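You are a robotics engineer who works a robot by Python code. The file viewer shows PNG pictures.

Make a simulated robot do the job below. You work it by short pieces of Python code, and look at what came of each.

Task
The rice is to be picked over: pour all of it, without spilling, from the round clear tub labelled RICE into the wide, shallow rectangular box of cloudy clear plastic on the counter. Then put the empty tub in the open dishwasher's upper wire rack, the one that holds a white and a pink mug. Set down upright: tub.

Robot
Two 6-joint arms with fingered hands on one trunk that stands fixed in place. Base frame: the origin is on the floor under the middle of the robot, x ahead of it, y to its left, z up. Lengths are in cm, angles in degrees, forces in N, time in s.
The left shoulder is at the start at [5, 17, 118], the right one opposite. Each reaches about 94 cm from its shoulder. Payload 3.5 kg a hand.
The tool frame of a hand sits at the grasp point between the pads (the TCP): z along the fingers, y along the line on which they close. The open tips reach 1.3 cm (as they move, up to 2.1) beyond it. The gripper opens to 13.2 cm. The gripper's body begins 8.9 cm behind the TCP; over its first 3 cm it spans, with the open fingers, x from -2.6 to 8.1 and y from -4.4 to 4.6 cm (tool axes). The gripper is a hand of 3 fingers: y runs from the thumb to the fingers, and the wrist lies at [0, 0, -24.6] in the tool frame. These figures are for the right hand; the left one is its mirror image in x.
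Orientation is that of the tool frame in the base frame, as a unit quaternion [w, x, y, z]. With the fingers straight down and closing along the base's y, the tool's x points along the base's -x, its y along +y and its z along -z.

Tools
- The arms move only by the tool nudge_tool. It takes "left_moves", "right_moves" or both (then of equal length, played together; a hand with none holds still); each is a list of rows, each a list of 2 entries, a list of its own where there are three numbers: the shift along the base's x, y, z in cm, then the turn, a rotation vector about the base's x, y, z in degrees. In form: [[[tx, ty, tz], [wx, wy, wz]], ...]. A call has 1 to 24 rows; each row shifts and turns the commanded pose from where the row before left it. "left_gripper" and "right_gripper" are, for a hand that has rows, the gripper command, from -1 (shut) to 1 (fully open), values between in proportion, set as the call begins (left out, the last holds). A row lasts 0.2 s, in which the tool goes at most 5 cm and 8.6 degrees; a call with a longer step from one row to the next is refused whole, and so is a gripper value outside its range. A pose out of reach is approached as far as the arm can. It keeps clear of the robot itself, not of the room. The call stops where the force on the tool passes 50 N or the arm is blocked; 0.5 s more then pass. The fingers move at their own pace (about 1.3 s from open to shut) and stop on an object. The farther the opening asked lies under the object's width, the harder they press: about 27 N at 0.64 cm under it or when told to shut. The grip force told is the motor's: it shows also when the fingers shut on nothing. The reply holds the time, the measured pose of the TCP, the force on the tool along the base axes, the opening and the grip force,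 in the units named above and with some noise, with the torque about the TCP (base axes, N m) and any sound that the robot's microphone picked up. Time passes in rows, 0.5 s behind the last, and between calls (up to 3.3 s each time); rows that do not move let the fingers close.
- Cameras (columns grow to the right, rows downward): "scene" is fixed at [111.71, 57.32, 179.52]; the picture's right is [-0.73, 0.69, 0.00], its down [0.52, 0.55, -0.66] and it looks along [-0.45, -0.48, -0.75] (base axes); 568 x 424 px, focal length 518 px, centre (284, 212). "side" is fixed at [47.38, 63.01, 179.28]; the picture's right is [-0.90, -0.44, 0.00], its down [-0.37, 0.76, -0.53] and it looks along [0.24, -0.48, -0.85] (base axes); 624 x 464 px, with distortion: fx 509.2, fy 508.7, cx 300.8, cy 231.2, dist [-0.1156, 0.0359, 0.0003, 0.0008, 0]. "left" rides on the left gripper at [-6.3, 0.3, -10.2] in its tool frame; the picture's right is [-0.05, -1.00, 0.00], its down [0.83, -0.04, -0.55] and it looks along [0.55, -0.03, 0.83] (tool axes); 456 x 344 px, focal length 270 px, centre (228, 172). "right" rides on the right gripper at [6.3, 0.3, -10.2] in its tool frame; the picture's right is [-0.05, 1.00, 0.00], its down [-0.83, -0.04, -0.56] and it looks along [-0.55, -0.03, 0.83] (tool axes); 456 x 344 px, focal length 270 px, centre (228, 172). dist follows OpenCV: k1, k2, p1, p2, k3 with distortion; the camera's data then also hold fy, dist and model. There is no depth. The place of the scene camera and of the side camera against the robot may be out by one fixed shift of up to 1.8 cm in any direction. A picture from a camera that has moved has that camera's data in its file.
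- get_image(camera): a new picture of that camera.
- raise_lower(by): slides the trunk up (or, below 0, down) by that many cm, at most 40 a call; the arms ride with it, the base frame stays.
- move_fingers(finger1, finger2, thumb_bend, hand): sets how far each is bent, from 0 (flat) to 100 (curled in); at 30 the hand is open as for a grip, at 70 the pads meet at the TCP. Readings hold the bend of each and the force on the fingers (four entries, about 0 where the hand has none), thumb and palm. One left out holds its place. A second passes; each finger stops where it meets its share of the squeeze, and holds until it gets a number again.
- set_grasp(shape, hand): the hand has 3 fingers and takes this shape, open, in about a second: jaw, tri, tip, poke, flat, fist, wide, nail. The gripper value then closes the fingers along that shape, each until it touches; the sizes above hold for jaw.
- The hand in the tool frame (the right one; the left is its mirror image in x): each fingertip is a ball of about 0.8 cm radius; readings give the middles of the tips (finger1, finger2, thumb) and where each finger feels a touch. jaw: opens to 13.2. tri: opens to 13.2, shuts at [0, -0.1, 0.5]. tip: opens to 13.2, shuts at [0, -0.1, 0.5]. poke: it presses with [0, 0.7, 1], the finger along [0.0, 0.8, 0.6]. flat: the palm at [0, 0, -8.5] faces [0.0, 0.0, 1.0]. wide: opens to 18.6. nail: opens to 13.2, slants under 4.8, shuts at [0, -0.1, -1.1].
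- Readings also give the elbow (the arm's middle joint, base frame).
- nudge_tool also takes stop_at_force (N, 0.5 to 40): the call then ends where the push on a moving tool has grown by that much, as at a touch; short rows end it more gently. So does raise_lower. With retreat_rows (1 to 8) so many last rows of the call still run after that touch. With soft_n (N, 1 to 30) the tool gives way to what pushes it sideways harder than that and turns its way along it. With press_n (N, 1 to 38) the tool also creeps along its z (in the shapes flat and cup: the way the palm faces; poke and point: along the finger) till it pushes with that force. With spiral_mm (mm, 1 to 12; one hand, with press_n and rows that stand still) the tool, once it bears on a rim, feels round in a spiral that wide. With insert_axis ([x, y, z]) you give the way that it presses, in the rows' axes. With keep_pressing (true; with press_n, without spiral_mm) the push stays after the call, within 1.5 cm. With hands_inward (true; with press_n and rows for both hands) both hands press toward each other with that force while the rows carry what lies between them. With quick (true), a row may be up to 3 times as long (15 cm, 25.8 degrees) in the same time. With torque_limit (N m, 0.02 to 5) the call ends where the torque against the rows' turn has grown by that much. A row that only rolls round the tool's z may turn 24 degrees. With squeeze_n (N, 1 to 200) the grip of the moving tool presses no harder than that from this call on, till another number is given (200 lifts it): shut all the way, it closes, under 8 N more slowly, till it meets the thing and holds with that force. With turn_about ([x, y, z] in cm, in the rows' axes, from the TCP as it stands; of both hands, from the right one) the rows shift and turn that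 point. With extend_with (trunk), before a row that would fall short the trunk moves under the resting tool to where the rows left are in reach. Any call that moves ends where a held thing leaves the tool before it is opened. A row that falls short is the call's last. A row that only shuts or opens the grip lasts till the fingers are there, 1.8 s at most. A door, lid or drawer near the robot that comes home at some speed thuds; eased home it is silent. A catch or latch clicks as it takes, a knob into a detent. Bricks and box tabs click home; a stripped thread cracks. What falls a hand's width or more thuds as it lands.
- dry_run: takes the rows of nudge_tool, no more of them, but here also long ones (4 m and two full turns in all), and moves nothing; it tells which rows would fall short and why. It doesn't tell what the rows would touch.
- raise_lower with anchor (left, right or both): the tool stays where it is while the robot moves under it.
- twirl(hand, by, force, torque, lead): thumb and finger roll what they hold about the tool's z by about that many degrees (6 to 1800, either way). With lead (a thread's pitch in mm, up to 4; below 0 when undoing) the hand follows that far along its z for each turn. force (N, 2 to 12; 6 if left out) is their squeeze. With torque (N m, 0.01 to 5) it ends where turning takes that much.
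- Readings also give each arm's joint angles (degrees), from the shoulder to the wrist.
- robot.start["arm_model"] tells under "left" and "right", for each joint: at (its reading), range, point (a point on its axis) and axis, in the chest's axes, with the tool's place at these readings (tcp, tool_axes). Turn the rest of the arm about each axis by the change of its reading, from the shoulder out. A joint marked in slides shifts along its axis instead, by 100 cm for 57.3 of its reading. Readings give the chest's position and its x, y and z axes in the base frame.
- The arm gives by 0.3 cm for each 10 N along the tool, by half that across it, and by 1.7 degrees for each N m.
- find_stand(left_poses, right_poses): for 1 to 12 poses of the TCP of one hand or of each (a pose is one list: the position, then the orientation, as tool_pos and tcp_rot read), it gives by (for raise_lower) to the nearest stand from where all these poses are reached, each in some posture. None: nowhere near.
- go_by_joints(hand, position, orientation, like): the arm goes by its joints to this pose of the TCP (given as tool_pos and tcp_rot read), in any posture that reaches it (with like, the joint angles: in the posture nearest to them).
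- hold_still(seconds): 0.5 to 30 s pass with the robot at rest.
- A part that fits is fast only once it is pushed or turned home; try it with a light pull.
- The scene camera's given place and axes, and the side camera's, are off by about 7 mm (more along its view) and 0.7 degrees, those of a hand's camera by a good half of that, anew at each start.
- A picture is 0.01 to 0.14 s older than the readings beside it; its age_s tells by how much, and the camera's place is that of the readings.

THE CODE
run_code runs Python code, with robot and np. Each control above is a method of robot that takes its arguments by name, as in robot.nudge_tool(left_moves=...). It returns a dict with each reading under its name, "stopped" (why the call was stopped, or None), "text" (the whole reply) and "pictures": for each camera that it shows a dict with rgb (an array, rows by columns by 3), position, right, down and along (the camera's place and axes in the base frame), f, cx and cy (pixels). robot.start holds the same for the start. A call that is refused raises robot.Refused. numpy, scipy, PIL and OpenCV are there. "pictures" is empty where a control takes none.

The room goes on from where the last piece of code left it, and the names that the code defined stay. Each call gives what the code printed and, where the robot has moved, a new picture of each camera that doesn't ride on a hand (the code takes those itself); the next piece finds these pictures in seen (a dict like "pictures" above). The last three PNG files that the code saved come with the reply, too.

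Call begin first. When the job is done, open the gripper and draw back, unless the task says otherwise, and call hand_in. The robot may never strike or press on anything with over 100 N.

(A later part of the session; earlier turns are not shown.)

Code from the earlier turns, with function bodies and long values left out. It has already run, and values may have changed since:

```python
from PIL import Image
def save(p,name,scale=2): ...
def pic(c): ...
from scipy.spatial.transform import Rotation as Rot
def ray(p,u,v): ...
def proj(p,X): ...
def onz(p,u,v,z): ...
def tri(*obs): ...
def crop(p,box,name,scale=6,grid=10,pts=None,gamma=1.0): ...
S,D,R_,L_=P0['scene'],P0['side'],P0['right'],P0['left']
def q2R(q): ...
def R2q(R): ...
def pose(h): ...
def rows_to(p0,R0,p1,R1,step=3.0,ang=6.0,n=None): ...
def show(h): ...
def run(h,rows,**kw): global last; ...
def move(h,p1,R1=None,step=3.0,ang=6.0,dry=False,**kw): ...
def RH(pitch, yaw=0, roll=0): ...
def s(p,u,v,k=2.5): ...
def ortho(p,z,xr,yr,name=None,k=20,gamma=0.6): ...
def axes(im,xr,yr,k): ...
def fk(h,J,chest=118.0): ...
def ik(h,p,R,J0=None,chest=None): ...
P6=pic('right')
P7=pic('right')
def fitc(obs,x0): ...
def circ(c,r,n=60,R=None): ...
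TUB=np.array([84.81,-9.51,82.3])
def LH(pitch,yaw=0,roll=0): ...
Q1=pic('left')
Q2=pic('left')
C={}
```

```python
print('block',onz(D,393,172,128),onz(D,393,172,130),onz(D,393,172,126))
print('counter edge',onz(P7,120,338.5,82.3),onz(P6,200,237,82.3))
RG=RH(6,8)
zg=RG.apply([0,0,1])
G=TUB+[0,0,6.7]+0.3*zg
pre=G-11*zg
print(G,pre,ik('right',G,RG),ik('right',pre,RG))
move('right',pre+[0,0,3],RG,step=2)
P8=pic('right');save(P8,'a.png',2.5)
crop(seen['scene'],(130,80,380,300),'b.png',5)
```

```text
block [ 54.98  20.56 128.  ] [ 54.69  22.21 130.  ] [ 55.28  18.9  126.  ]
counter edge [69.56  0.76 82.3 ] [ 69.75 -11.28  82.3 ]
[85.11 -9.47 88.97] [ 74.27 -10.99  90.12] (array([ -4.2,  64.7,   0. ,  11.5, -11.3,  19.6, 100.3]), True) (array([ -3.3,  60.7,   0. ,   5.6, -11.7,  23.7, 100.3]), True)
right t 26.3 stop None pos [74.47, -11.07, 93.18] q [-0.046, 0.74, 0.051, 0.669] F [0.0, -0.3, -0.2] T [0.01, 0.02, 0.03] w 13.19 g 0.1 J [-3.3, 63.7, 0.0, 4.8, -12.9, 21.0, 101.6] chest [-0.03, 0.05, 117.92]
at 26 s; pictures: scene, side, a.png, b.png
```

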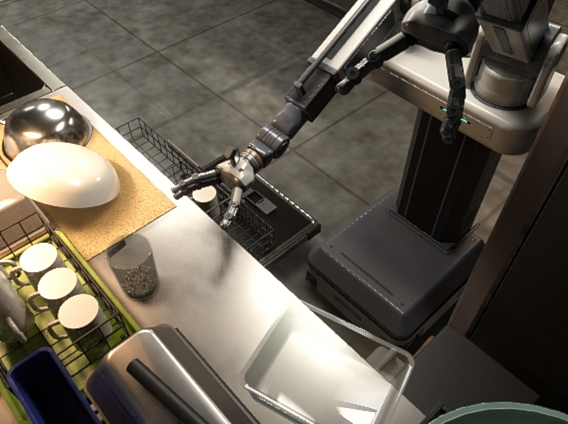

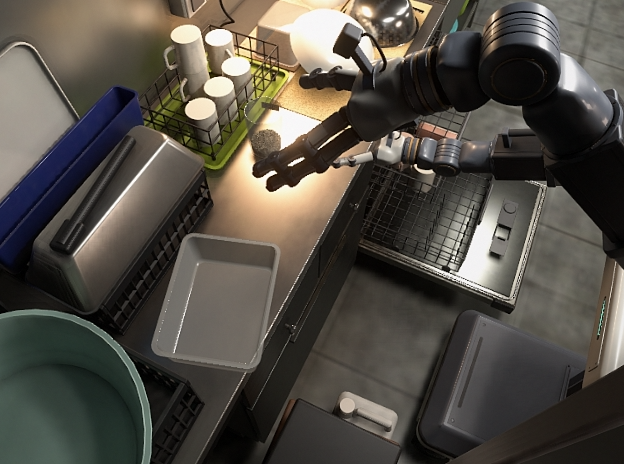

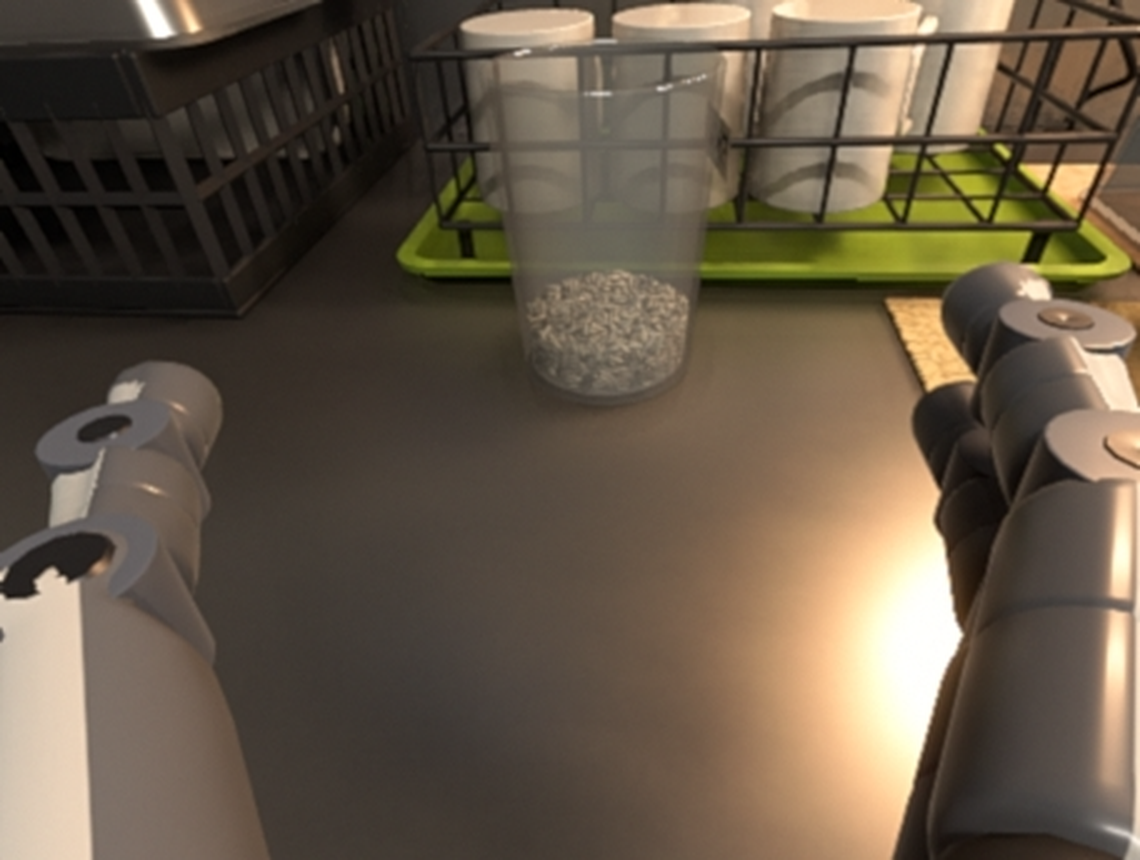

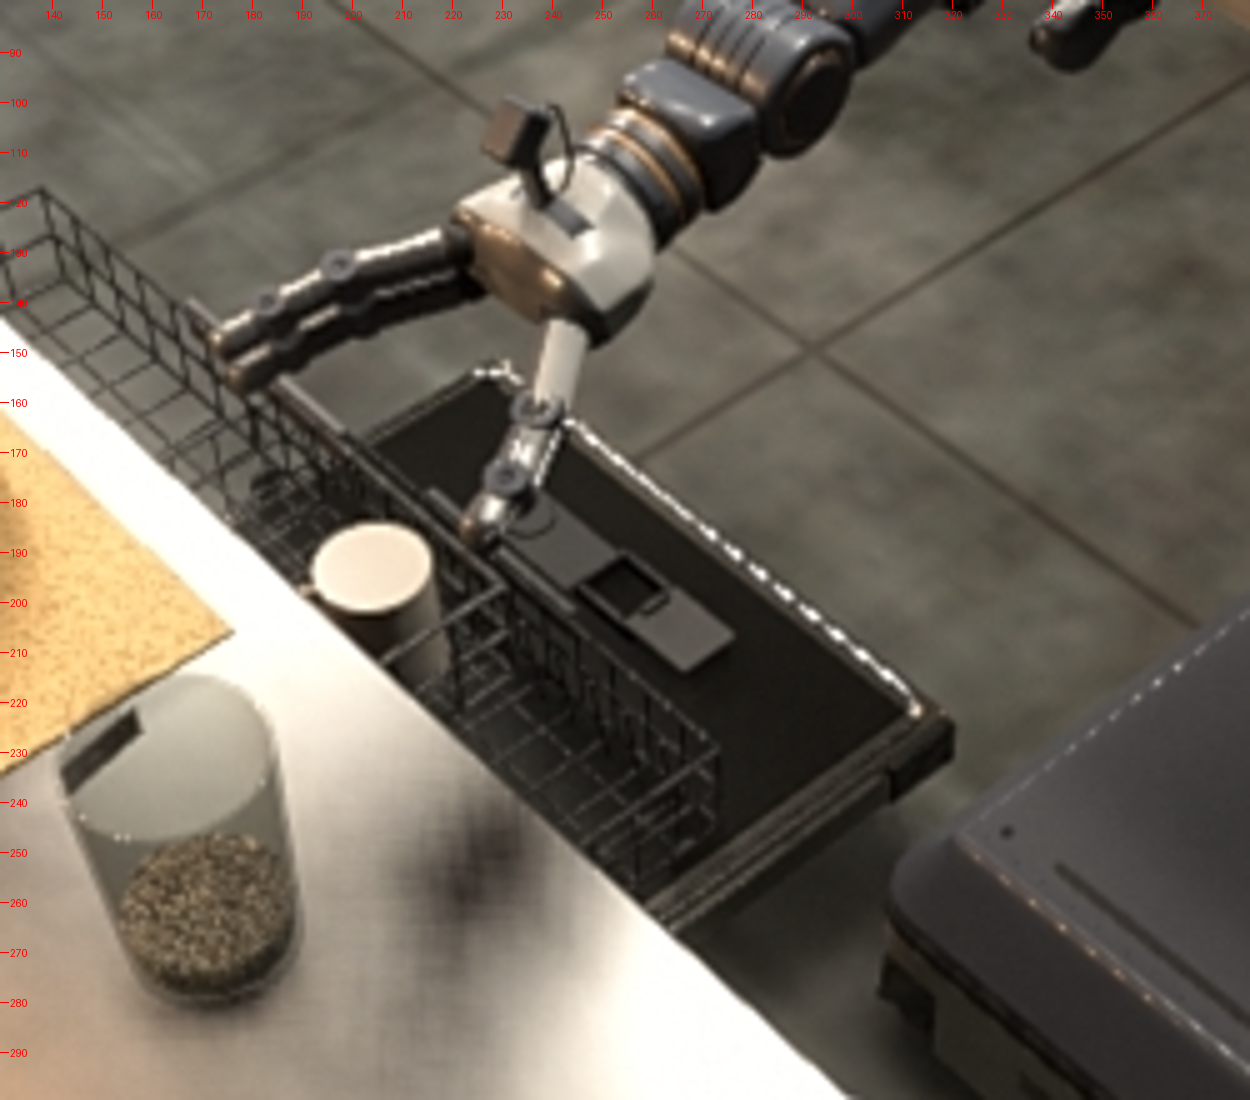

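```python
last=robot.hold_still(seconds=2);show('right')
P9=pic('right');S3=pic('scene');D3=pic('side')
print('diff right',np.abs(P9['rgb'].astype(float)-P8['rgb']).mean())
c=onz(P9,*s(P9,608,407)[1:],82.3);print('base front',c)
rim9=[s(P9,u,v)[1:] for u,v in [(492,62),(722,58),(605,38),(603,97)]]
for cx in [c[0]+3.8]:
    pts=np.r_[circ([cx,c[1]+0.3,95.1],4.53),circ([cx,c[1]+0.3,82.3],3.8)]
crop(P9,(170,0,320,180),'a.png',5.5,pts=proj(P9,pts),gamma=0.8)
d=np.abs(S3['rgb'].astype(float)-S['rgb']).mean(2)
d2=np.abs(D3['rgb'].astype(float)-D['rgb']).mean(2)
im=np.zeros((464,568+624));im[:424,:568]=d;im[:,568:]=d2
Image.fromarray(np.clip(im*4,0,255).astype(np.uint8)).save('b.png')
crop(S3,(80,190,220,320),'c.png',7)
print('scene rice shift',onz(S,170.3,260,85),onz(S3,140,280,85))
```

```text
right t 28.6 stop None pos [74.45, -11.06, 93.22] q [-0.046, 0.74, 0.051, 0.669] F [0.4, -1.0, 0.8] T [0.01, 0.02, -0.01] w 13.19 g 0.0 J [-3.3, 63.8, 0.0, 4.7, -13.0, 20.9, 101.7] chest [-0.03, 0.05, 117.91]
diff right 4.48844434244526
base front [ 88.36 -10.12  82.3 ]
scene rice shift [ 83.14 -10.02  85.  ] [ 91.04 -10.12  85.  ]
at 29 s; pictures: scene, side, a.png, b.png, c.png
```

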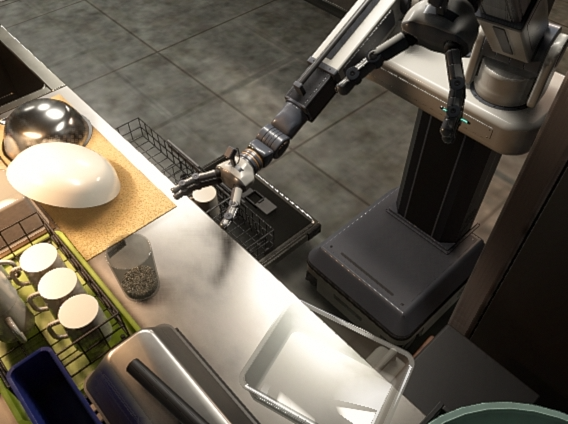

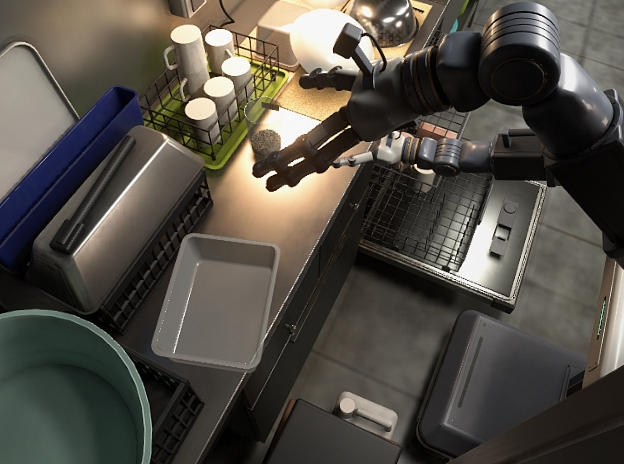

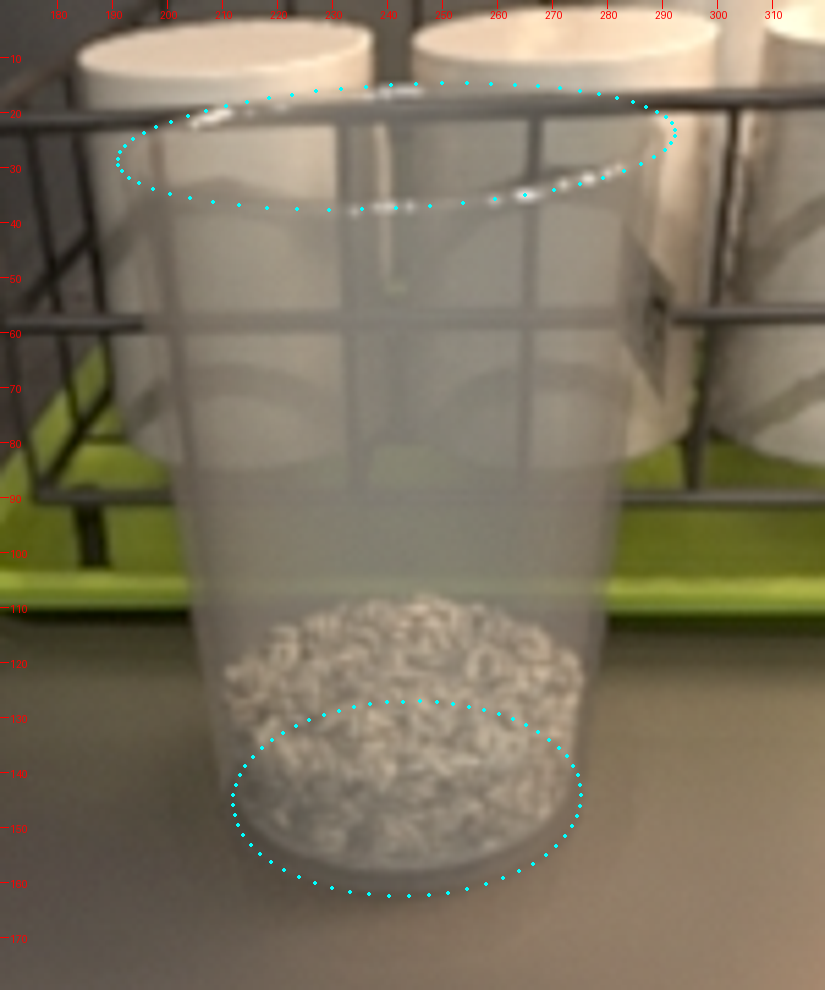

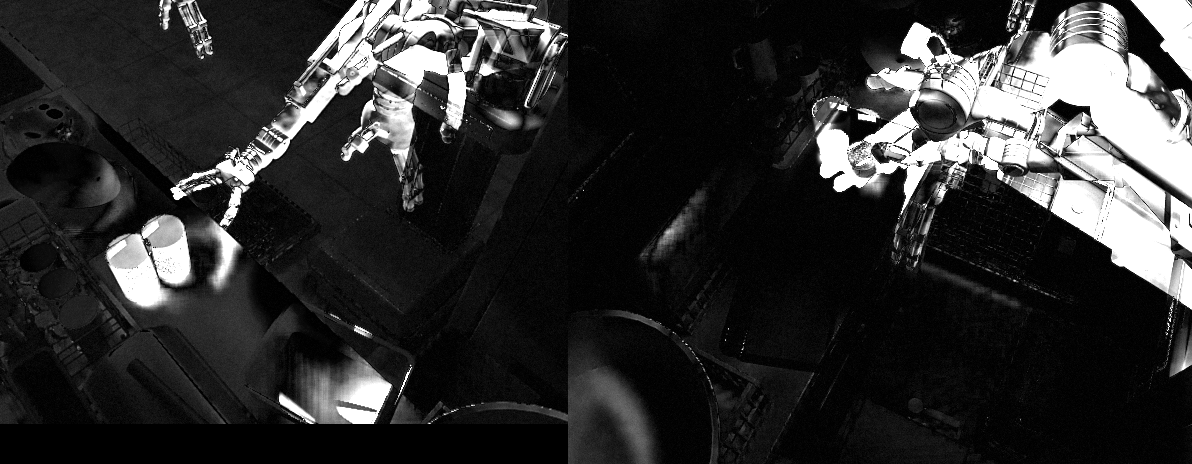

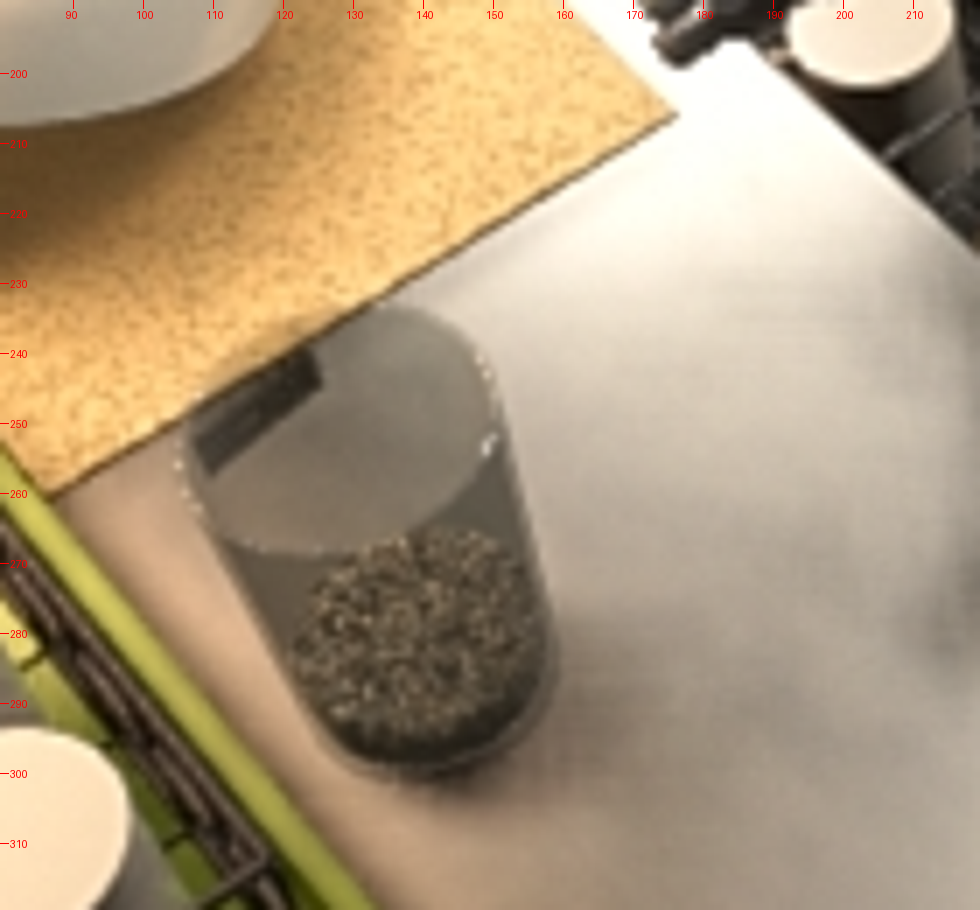

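```python
last=robot.raise_lower(by=-10,anchor='right');show('right');show('left')
TUB=np.array([92.6,-9.8,82.3])
RG=RH(7,8);zg=RG.apply([0,0,1])
G=TUB+[0,0,6.7]+0.3*zg
print(ik('right',G,RG))
move('right',G-8*zg+[0,0,0.5],RG,step=1.5)
P10=pic('right')
pts=np.r_[circ(TUB+[0,0,12.8],4.4),circ(TUB,3.85)]
crop(P10,(0,0,456,344),'a.png',2.5,grid=50,pts=proj(P10,pts),gamma=0.8)
```

```text
right t 30.7 stop None pos [74.31, -10.94, 93.17] q [-0.046, 0.741, 0.051, 0.668] F [-0.1, 0.3, 0.1] T [0.0, -0.02, 0.0] w 13.19 g 0.0 J [-3.4, 74.6, 0.0, 2.8, -25.4, 10.6, 114.5] chest [0.12, 0.16, 108.31]
left t 30.7 stop None pos [65.85, 27.91, 128.06] q [0.457, -0.077, 0.885, 0.043] F [-0.6, 0.1, -0.1] T [0.0, 0.04, 0.01] w 13.21 g 0.0 J [10.1, 129.3, 0.0, 6.8, -0.2, -74.7, 89.8] chest [0.12, 0.16, 108.31]
(array([ -3.4,  75.5,   0. ,  13.7, -31.6,   8.7, 120.7]), True)
right t 32.7 stop None pos [85.21, -10.8, 90.36] q [-0.044, 0.747, 0.053, 0.661] F [-0.3, 0.2, -1.1] T [0.01, 0.0, -0.04] w 13.19 g 0.2 J [-2.8, 75.3, 0.0, 9.1, -33.6, 9.3, 122.4] chest [0.14, 0.17, 108.3]
at 33 s; pictures: scene, side, a.png
```

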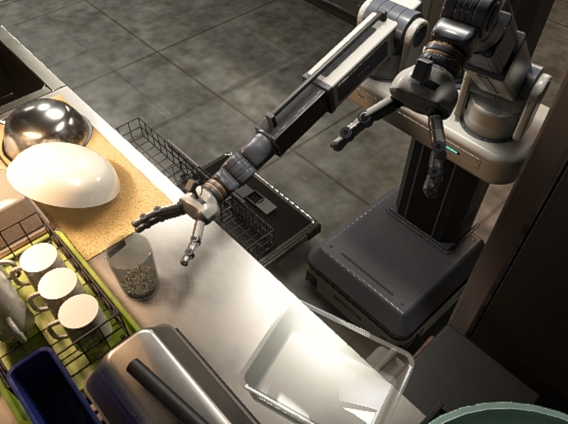

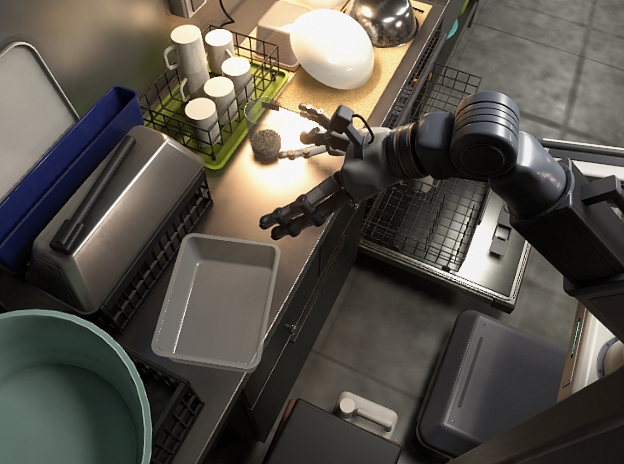

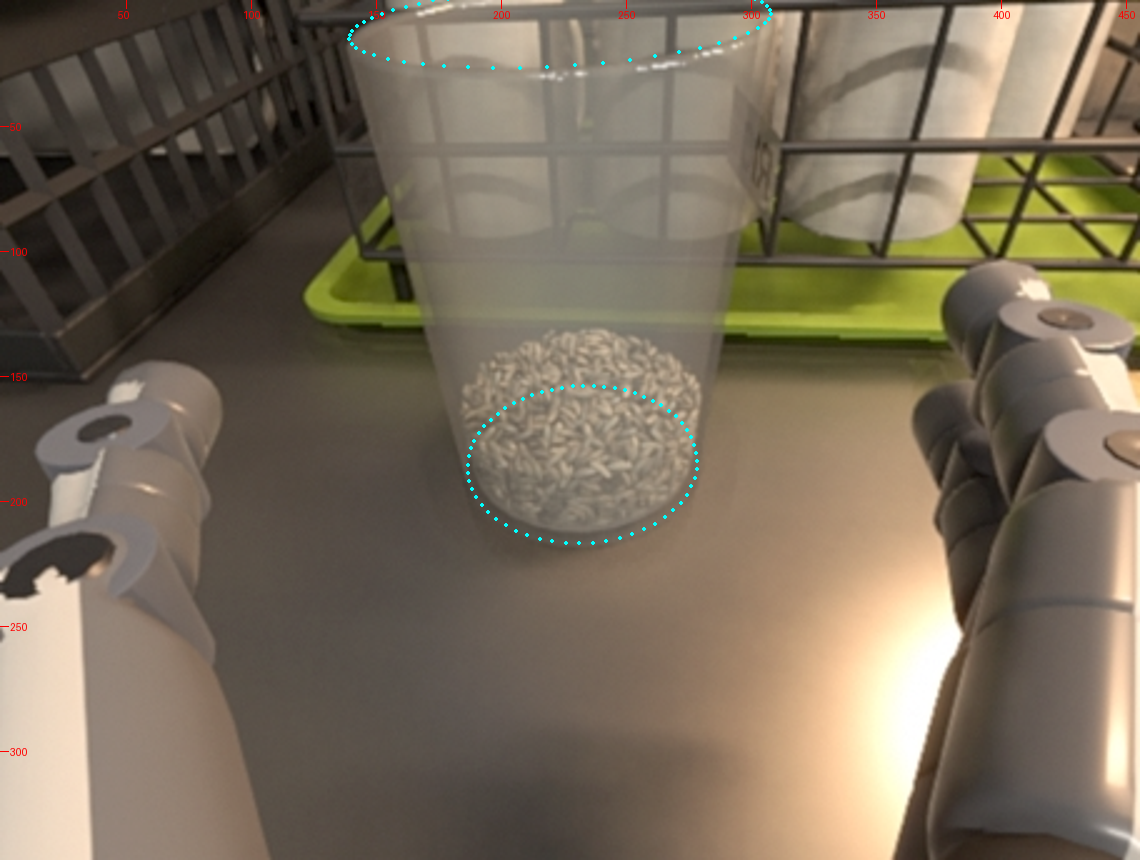

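```python
TUB=np.array([92.5,-9.75,82.2])
G=TUB+[0,0,6.6]+0.2*zg
move('right',G,RG,step=1.0,stop_at_force=4)
P11=pic('right')
pts=np.r_[circ(TUB+[0,0,12.7],4.35),circ(TUB,3.9)]
crop(P11,(0,0,456,344),'a.png',2.5,grid=50,pts=proj(P11,pts),gamma=0.8)
crop(pic('scene'),(80,190,240,320),'b.png',6)
```

```text
right t 36.2 stop None pos [92.69, -9.89, 88.85] q [-0.045, 0.748, 0.054, 0.66] F [-0.7, -0.3, -0.3] T [0.01, 0.02, 0.0] w 13.19 g 0.0 J [-3.4, 75.6, 0.0, 13.5, -31.7, 8.7, 120.7] chest [0.15, 0.17, 108.3]
at 36 s; pictures: scene, side, a.png, b.png
```

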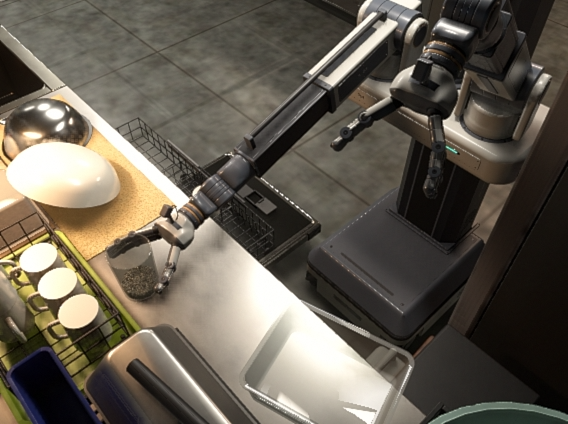

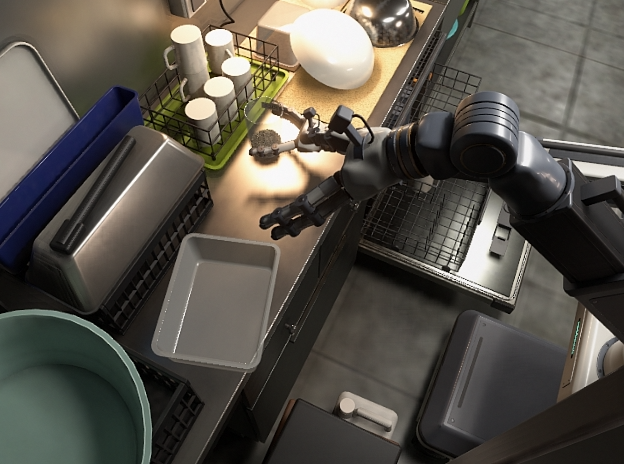

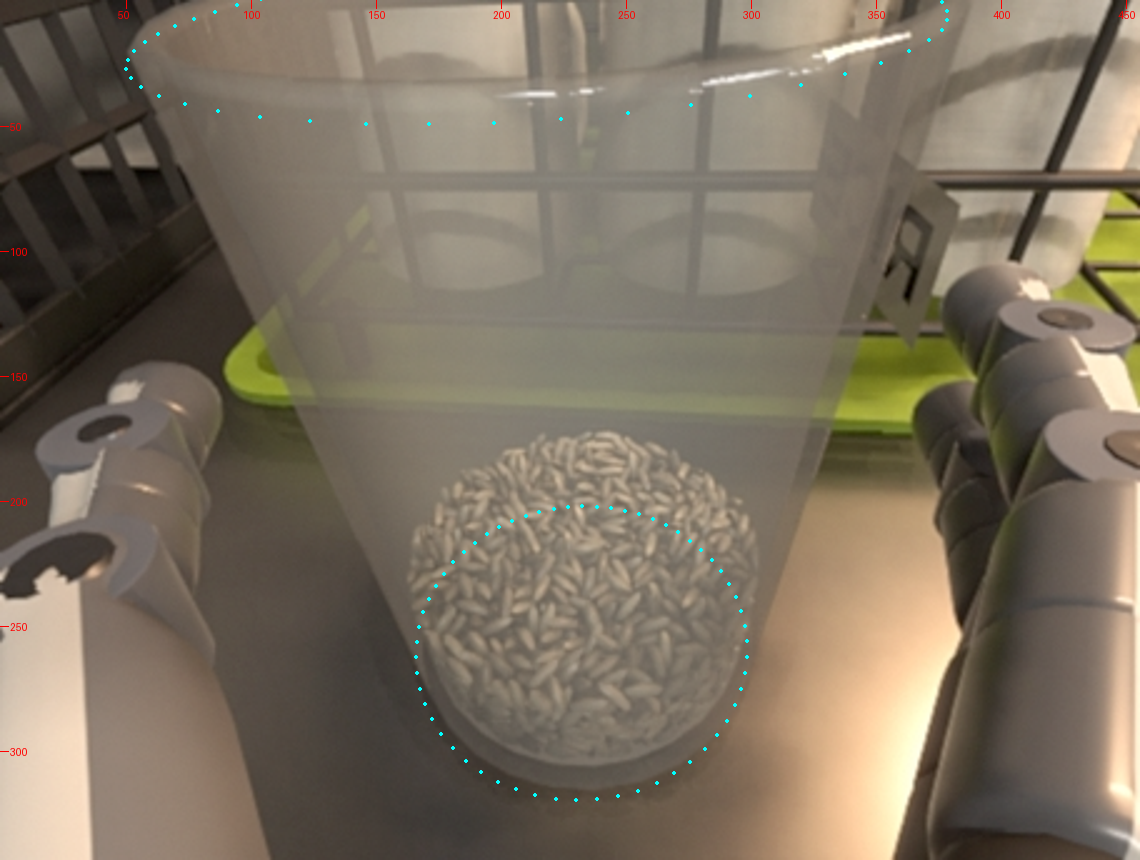

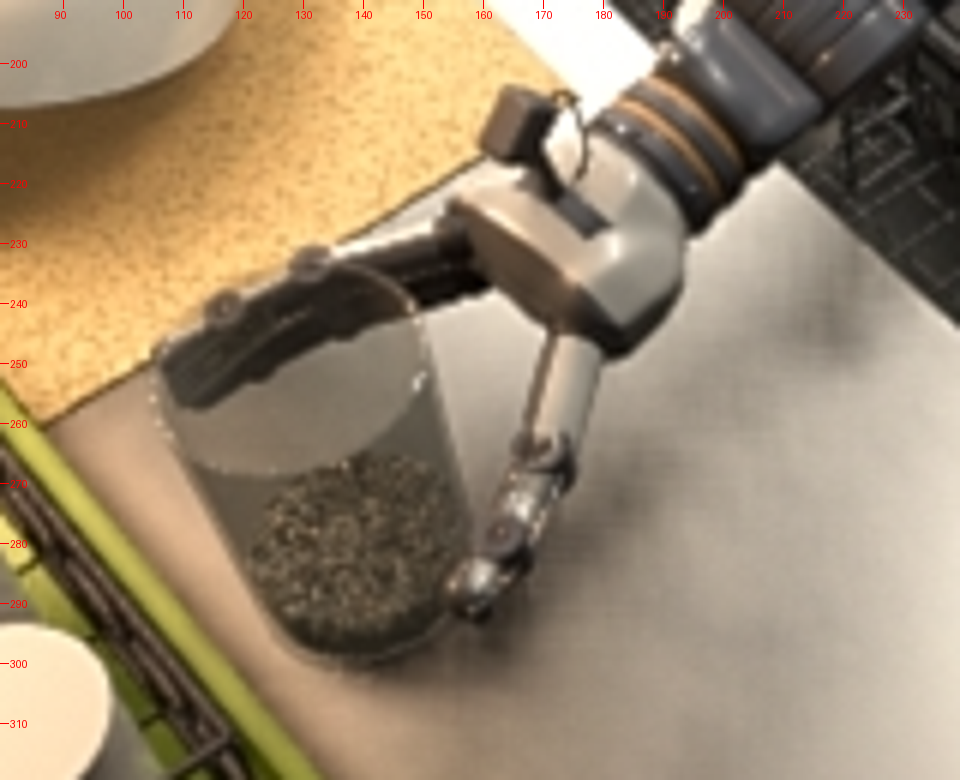

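```python
Z=[[0,0,0],[0,0,0]]
run('right',[Z]*8,right_gripper=-1,squeeze_n=15)
print(last['text'])
P12=pic('right')
crop(P12,(0,0,456,344),'a.png',2.5,grid=50,pts=proj(P12,pts),gamma=0.8)
crop(pic('scene'),(80,190,240,320),'b.png',6)
```

```text
right t 40.2 stop None pos [92.72, -9.86, 88.82] q [-0.044, 0.747, 0.053, 0.661] F [0.4, 0.7, -1.1] T [0.0, 0.04, 0.04] w 7.7 g 15.3 J [-3.4, 75.6, 0.0, 13.5, -31.5, 8.7, 120.4] chest [0.15, 0.17, 108.3]
time_s: 40.2
left_tool_pos: [65.88, 27.91, 128.01]
left_tcp_rot: [0.457, -0.077, 0.885, 0.043]
left_contact_force: [-0.1, 0.6, 0.0]
left_mean force: [-0.11, -0.02, -0.14]
left_ft_torque: [0.01, -0.03, 0.02]
left_width: 13.21
left_grip_force: 0.1
left_shape: jaw
left_bend: [30.0, 30.0, 30.0]
left_finger forces: [0.0, 0.0, 0.1, 0.0, 0.0, 0.0]
left_fingertips: [[-1.18, 7.45, 0.46], [1.14, 7.41, 0.49], [0.06, -7.5, 0.31]]
left_joint angles: [10.1, 129.3, 0.0, 6.8, -0.2, -74.7, 89.8]
left_elbow: [38.47, 23.02, 136.27]
right_tool_pos: [92.72, -9.86, 88.82]
right_tcp_rot: [-0.044, 0.747, 0.053, 0.661]
right_contact_force: [0.4, 0.7, -1.1]
right_mean force: [0.12, 0.1, 0.11]
right_ft_torque: [0.0, 0.04, 0.04]
right_width: 7.7
right_grip_force: 15.3
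right_shape: jaw
right_bend: [48.0, 47.0, 46.0]
right_finger forces: [7.1, 7.5, 0.0, 0.1, 15.8, 0.0]
right_fingertips: [[1.27, 4.46, 0.54], [-1.16, 4.42, 0.5], [-0.05, -5.14, 0.35]]
right_touch: [[1.11, 3.97, 0.14], [-1.24, 4.0, 0.38], [-0.01, -4.48, -0.02]]
right_joint angles: [-3.4, 75.6, 0.0, 13.5, -31.5, 8.7, 120.4]
right_elbow: [58.58, -13.6, 94.53]
right joints allow a turn about the tool's z of: [50.0, -300.0]
trunk travel left (down, up): [-56.5, 14.5]
chest position: [0.15, 0.17, 108.3]
chest axes: [[1.0, 0.0, -0.0011], [0.0, 1.0, -0.0002], [0.0011, 0.0002, 1.0]]
at 40 s; pictures: scene, side, a.png, b.png
```

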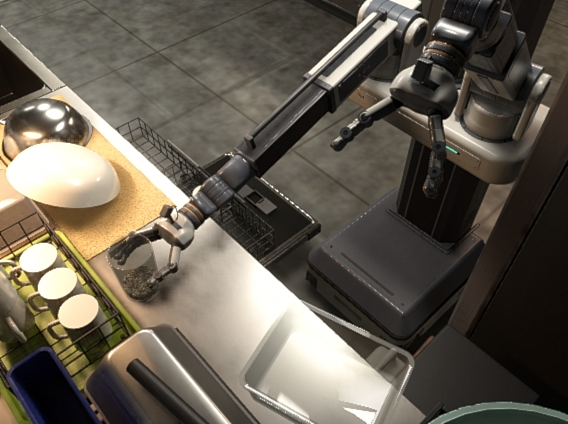

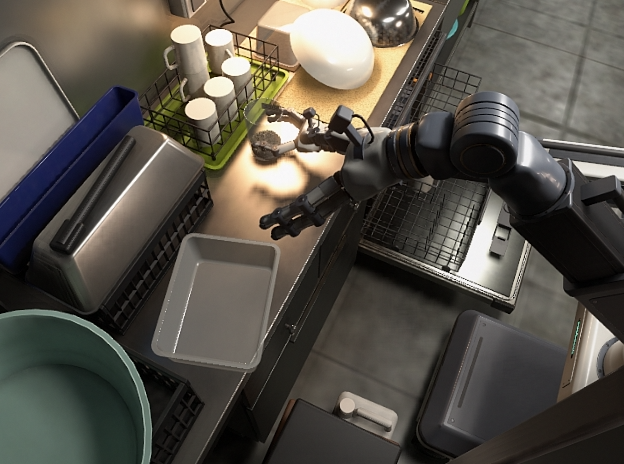

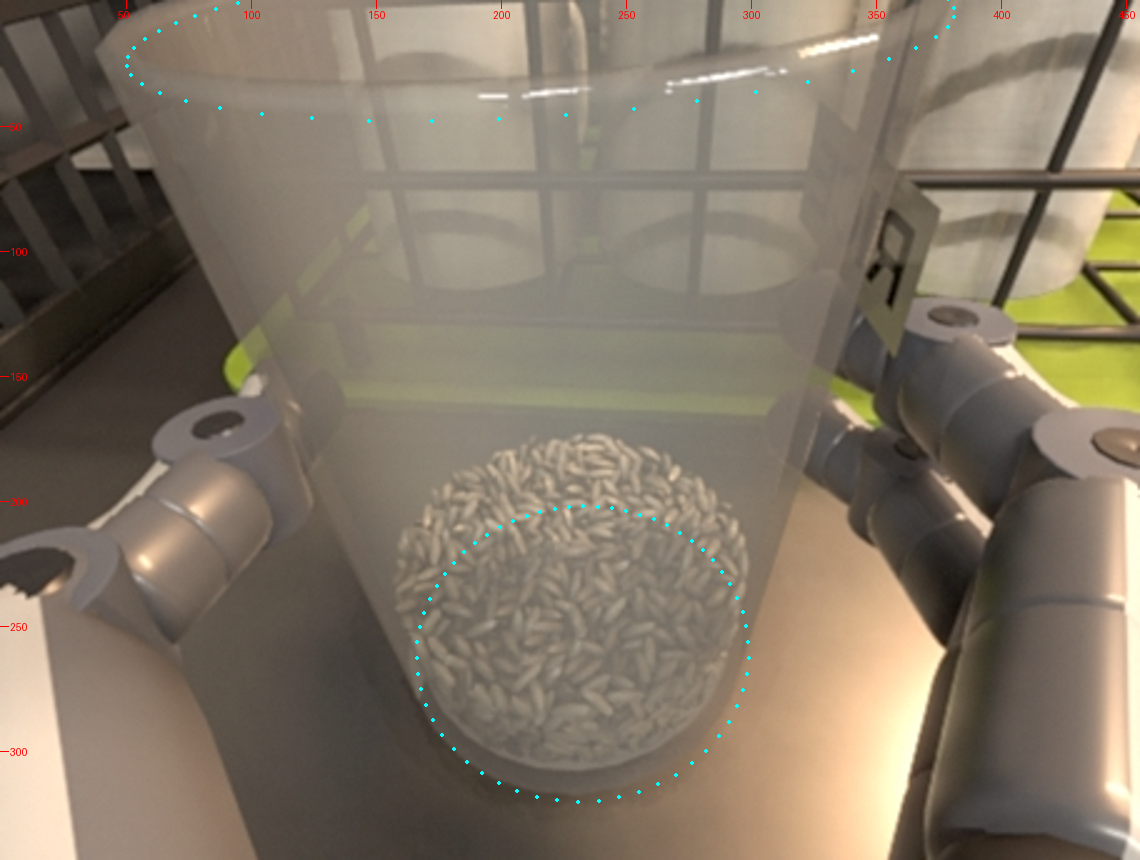

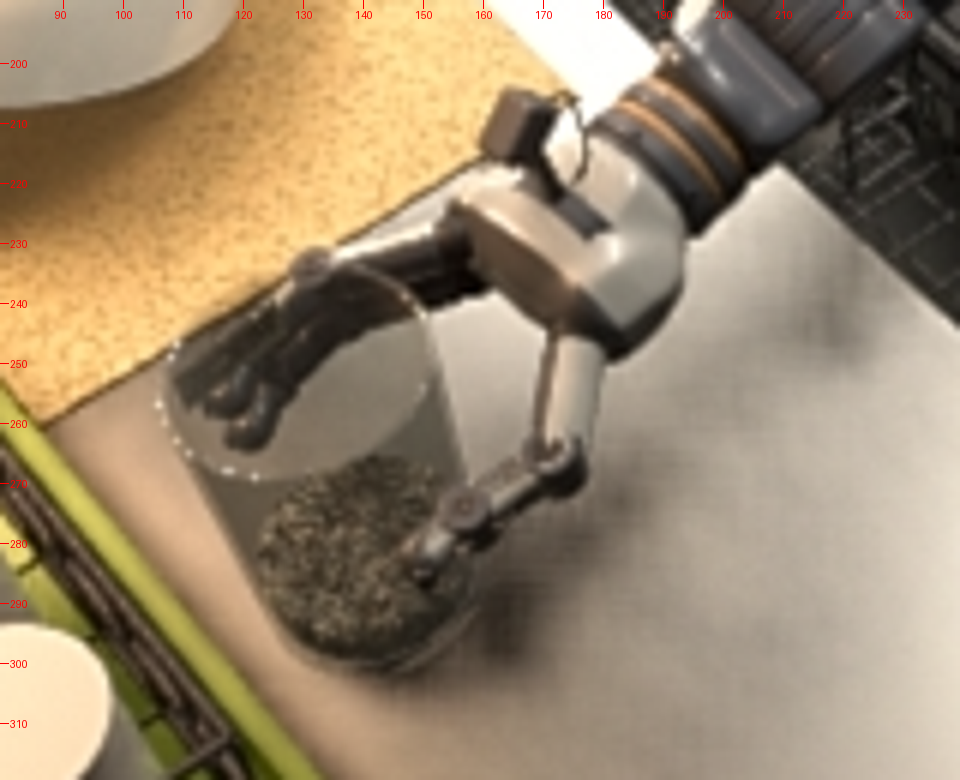

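```python
pg,Rg=pose('right')
TUBg=np.array([92.65,-9.55,82.25])
base_t=Rg.inv().apply(TUBg-pg);axis_t=Rg.inv().apply([0,0,1])
print(base_t,axis_t)
move('right',pg+[-1,0,5],Rg,step=0.8)
move('right',[84,-6,101],Rg,step=1.5)
last=robot.hold_still(seconds=1);print(last['right_mean force'],last['right_finger forces'],last['right_fingertips'],last['right_touch'])
P13=pic('right');save(P13,'a.png',2.5)
```

```text
[-6.52 -0.35  0.77] [ 0.99  0.   -0.12]
right t 42.1 stop None pos [91.75, -9.89, 93.69] q [-0.047, 0.746, 0.05, 0.662] F [0.0, 0.2, -1.9] T [0.01, -0.03, 0.0] w 7.7 g 14.6 J [-3.4, 79.6, 0.0, 12.3, -51.4, 5.9, 140.9] chest [0.16, 0.16, 108.3]
right t 43.8 stop None pos [85.3, -6.59, 99.54] q [-0.045, 0.741, 0.052, 0.668] F [-0.5, -0.3, -1.4] T [-0.07, 0.03, 0.01] w 7.69 g 15.2 J [-7.1, 83.8, 0.0, 8.5, -67.1, 0.8, 156.8] chest [0.14, 0.18, 108.3]
  !! right hand out of reach, approached as far as the arm can: row 7 (row 7: joint 6 at its end (1 is at the shoulder); short by 0.9 cm and 1.0 degrees)
[0.09, 0.03, -1.67] [7.2, 7.5, 0.0, 0.0, 15.6, 0.1] [[1.27, 4.46, 0.54], [-1.16, 4.42, 0.5], [-0.05, -5.14, 0.35]] [[1.05, 4.07, 0.22], [-1.2, 3.94, 0.28], [-0.04, -4.51, 0.05]]
at 45 s; pictures: scene, side, a.png
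```

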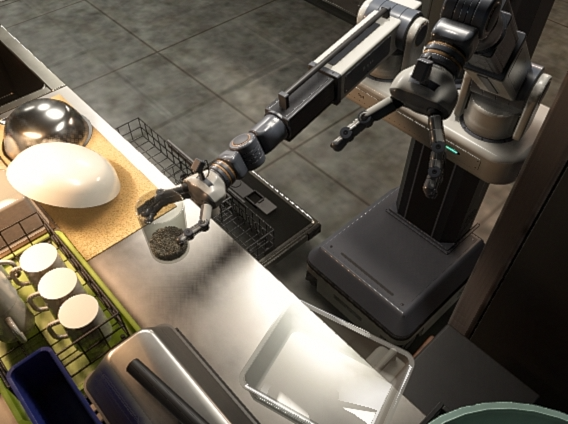

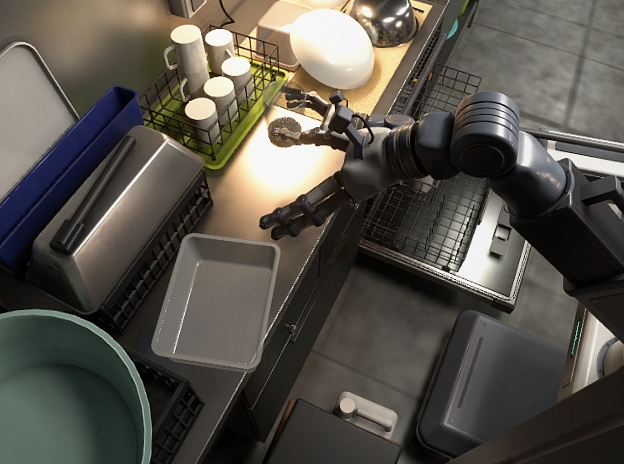

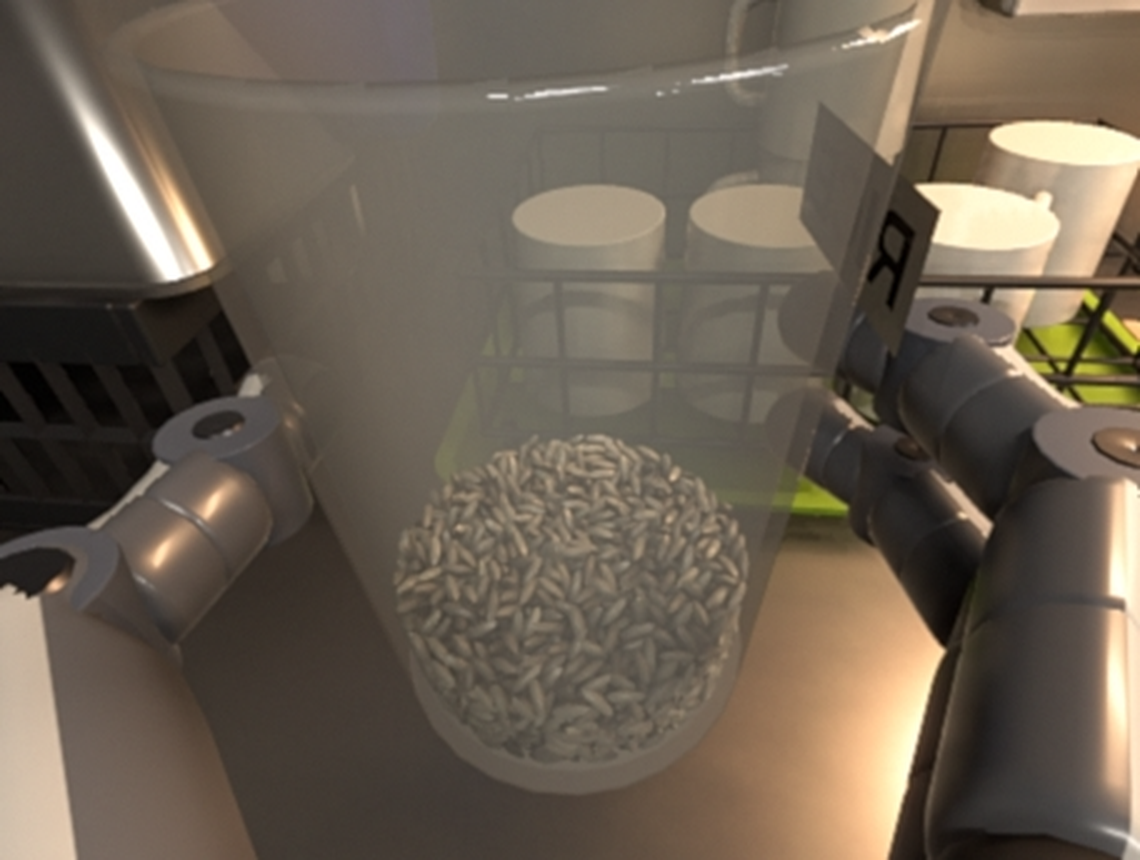

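```python
last=robot.raise_lower(by=10,anchor='right');show('right');show('left')
HEAD=17.0
hdir=np.array([np.cos(np.radians(HEAD)),np.sin(np.radians(HEAD)),0]);ddir=np.array([-hdir[1],hdir[0],0])
BOX=np.array([80.2,33.6,0])
Rup=Rot.from_euler('z',HEAD-8,degrees=True)*Rg
rim_t=base_t+12.8*axis_t
lip_t=rim_t+4.3*Rup.inv().apply(ddir)
def pourpose(th,zt=101.5,back=2.5):
    R=Rot.from_rotvec(-np.radians(th)*hdir)*Rup
    p=BOX-back*ddir-R.apply(lip_t);p[2]=zt
    return p,R
hand_pts=[((0,-7.3,-4.5),1.3),((0,-5.1,0.4),0.9),((8.1,-1.8,-10.2),0.3),((2.8,-4.6,-11),0.3),((-2.8,-4.6,-11),0.3),((0,0,-17),4.2)]
J=None
for th in range(0,151,15):
    p,R=pourpose(th);J,ok=ik('right',p,R,J0=J if J is not None else [-28,70,0,8,30,20,60])
    print(th,p,J,ok,'lip',p+R.apply(lip_t),'low',min((p+R.apply(q))[2]-r for q,r in hand_pts).round(1))
```

```text
right t 48.4 stop None pos [85.57, -6.67, 99.69] q [-0.046, 0.741, 0.052, 0.668] F [0.5, 0.0, -1.3] T [0.0, -0.03, 0.04] w 7.69 g 15.5 J [-7.1, 74.1, 0.0, 9.6, -4.5, 10.1, 94.2] chest [0.12, 0.09, 118.24]
left t 48.4 stop None pos [65.95, 27.99, 137.98] q [0.457, -0.077, 0.885, 0.043] F [0.2, -0.7, 0.3] T [0.01, -0.04, 0.0] w 13.21 g 0.0 J [10.2, 129.2, 0.0, 6.8, -0.1, -74.6, 89.7] chest [0.12, 0.09, 118.24]
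0 [ 82.31  26.8  101.5 ] [-34.2  78.    0.   14.2  75.5  17.8  17.2] True lip [ 80.93  31.21 107.73] low 99.4
15 [ 82.73  25.41 101.5 ] [-33.7  77.9   0.   14.1  75.5  19.1   2.3] True lip [ 80.93  31.21 106.32] low 98.6
30 [ 83.04  24.41 101.5 ] [-33.4  77.6   0.   14.1  74.   20.8 -11.1] True lip [ 80.93  31.21 104.59] low 97.0
45 [ 83.2   23.88 101.5 ] [-33.4  77.2   0.   14.1  71.5  22.7 -23.6] True lip [ 80.93  31.21 102.64] low 95.4
60 [ 83.21  23.85 101.5 ] [-33.8  76.7   0.   14.3  68.5  24.7 -35.5] True lip [ 80.93  31.21 100.62] low 94.1
75 [ 83.06  24.32 101.5 ] [-34.5  76.1   0.   14.5  65.3  26.9 -47.2] True lip [80.93 31.21 98.65] low 93.3
90 [ 82.78  25.26 101.5 ] [-35.3  75.5   0.   14.8  62.1  29.  -59. ] True lip [80.93 31.21 96.88] low 92.9
105 [ 82.37  26.6  101.5 ] [-36.4  75.    0.   15.1  59.1  30.9 -71.1] True lip [80.93 31.21 95.43] low 93.0
120 [ 81.86  28.26 101.5 ] [-37.6  74.5   0.   15.5  56.3  32.5 -83.5] True lip [80.93 31.21 94.39] low 93.6
135 [ 81.29  30.13 101.5 ] [-38.7  74.2   0.   15.9  53.8  33.6 -96.2] True lip [80.93 31.21 93.83] low 93.3
150 [ 80.7   32.06 101.5 ] [ -39.8   73.9    0.    16.3   51.6   34.1 -109.2] False lip [80.93 31.21 93.8 ] low 92.2
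at 48 s; pictures: scene, side
```

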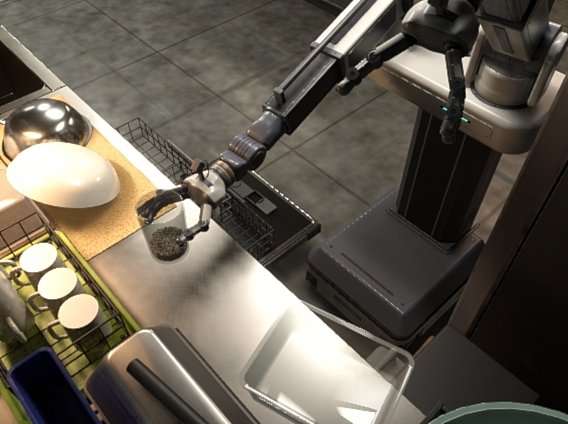

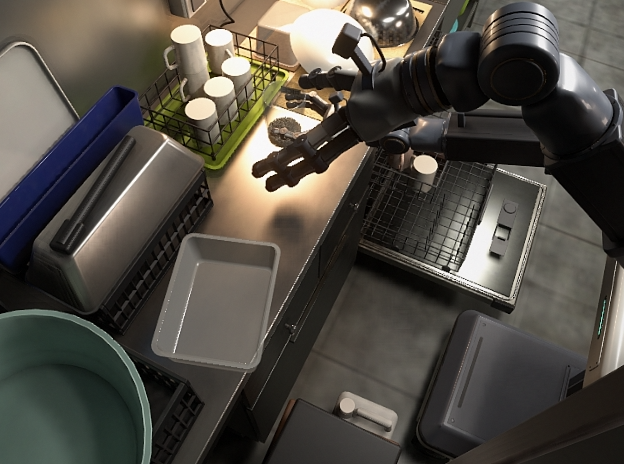

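```python
HEAD=23.0
hdir=np.array([np.cos(np.radians(HEAD)),np.sin(np.radians(HEAD)),0]);ddir=np.array([-hdir[1],hdir[0],0])
Rup=Rot.from_euler('z',HEAD-8,degrees=True)*Rg
lip_t=rim_t+4.3*Rup.inv().apply(ddir)
J=None
for th in range(0,151,30):
    p,R=pourpose(th);J,ok=ik('right',p,R,J0=J if J is not None else [-28,70,0,8,30,20,60]);print(th,p,J,ok)
p1,R1=pourpose(0,103)
move('right',[83,0,102.5],Rot.from_euler('z',2,degrees=True)*Rg,step=1.5)
move('right',p1,R1,step=1.8)
Q3=pic('left')
boxrim=np.array([[92.83,24.63,91.8],[74.44,18.89,91.8],[66.89,42.49,91.8],[84.62,48.18,91.8]])
def tubpts():
    p,R=pose('right');Rt=Rot.align_vectors([R.apply(axis_t)],[[0,0,1]])[0]
    return np.r_[circ(p+R.apply(rim_t),4.35,30,Rt),circ(p+R.apply(base_t),3.9,30,Rt)]
crop(Q3,(110,90,330,260),'a.png',5,pts=proj(Q3,np.r_[boxrim,tubpts()]))
save(pic('right'),'b.png',2)
```

```text
0 [ 83.    27.06 101.5 ] [-31.9  78.    0.   14.2  61.9  10.2  29.4] True
30 [ 83.98  24.76 101.5 ] [-31.   77.6   0.   14.2  62.3  13.1  -0.8] True
60 [ 84.21  24.22 101.5 ] [-31.5  76.7   0.   14.4  56.9  17.5 -25.2] True
90 [ 83.64  25.57 101.5 ] [-33.   75.5   0.   14.8  50.7  22.3 -48.7] True
120 [ 82.41  28.47 101.5 ] [-35.4  74.4   0.   15.3  45.1  26.4 -73.1] True
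150 [ 80.86  32.12 101.5 ] [-37.7  73.7   0.   15.8  40.2  28.7 -98.6] True
right t 50.0 stop None pos [82.89, 0.15, 102.42] q [-0.055, 0.746, 0.065, 0.66] F [-0.3, 0.2, -1.3] T [0.0, -0.02, 0.0] w 7.69 g 14.5 J [-13.6, 76.9, 0.0, 8.4, 30.9, 7.1, 59.6] chest [0.1, 0.11, 118.24]
right t 53.5 stop None pos [83.03, 27.08, 102.97] q [-0.131, 0.732, 0.153, 0.651] F [0.4, 0.0, -1.5] T [-0.02, 0.04, -0.03] w 7.63 g 15.4 J [-31.8, 79.3, 0.0, 13.9, 66.6, 9.4, 24.2] chest [0.11, 0.14, 118.24]
at 54 s; pictures: scene, side, a.png, b.png
```

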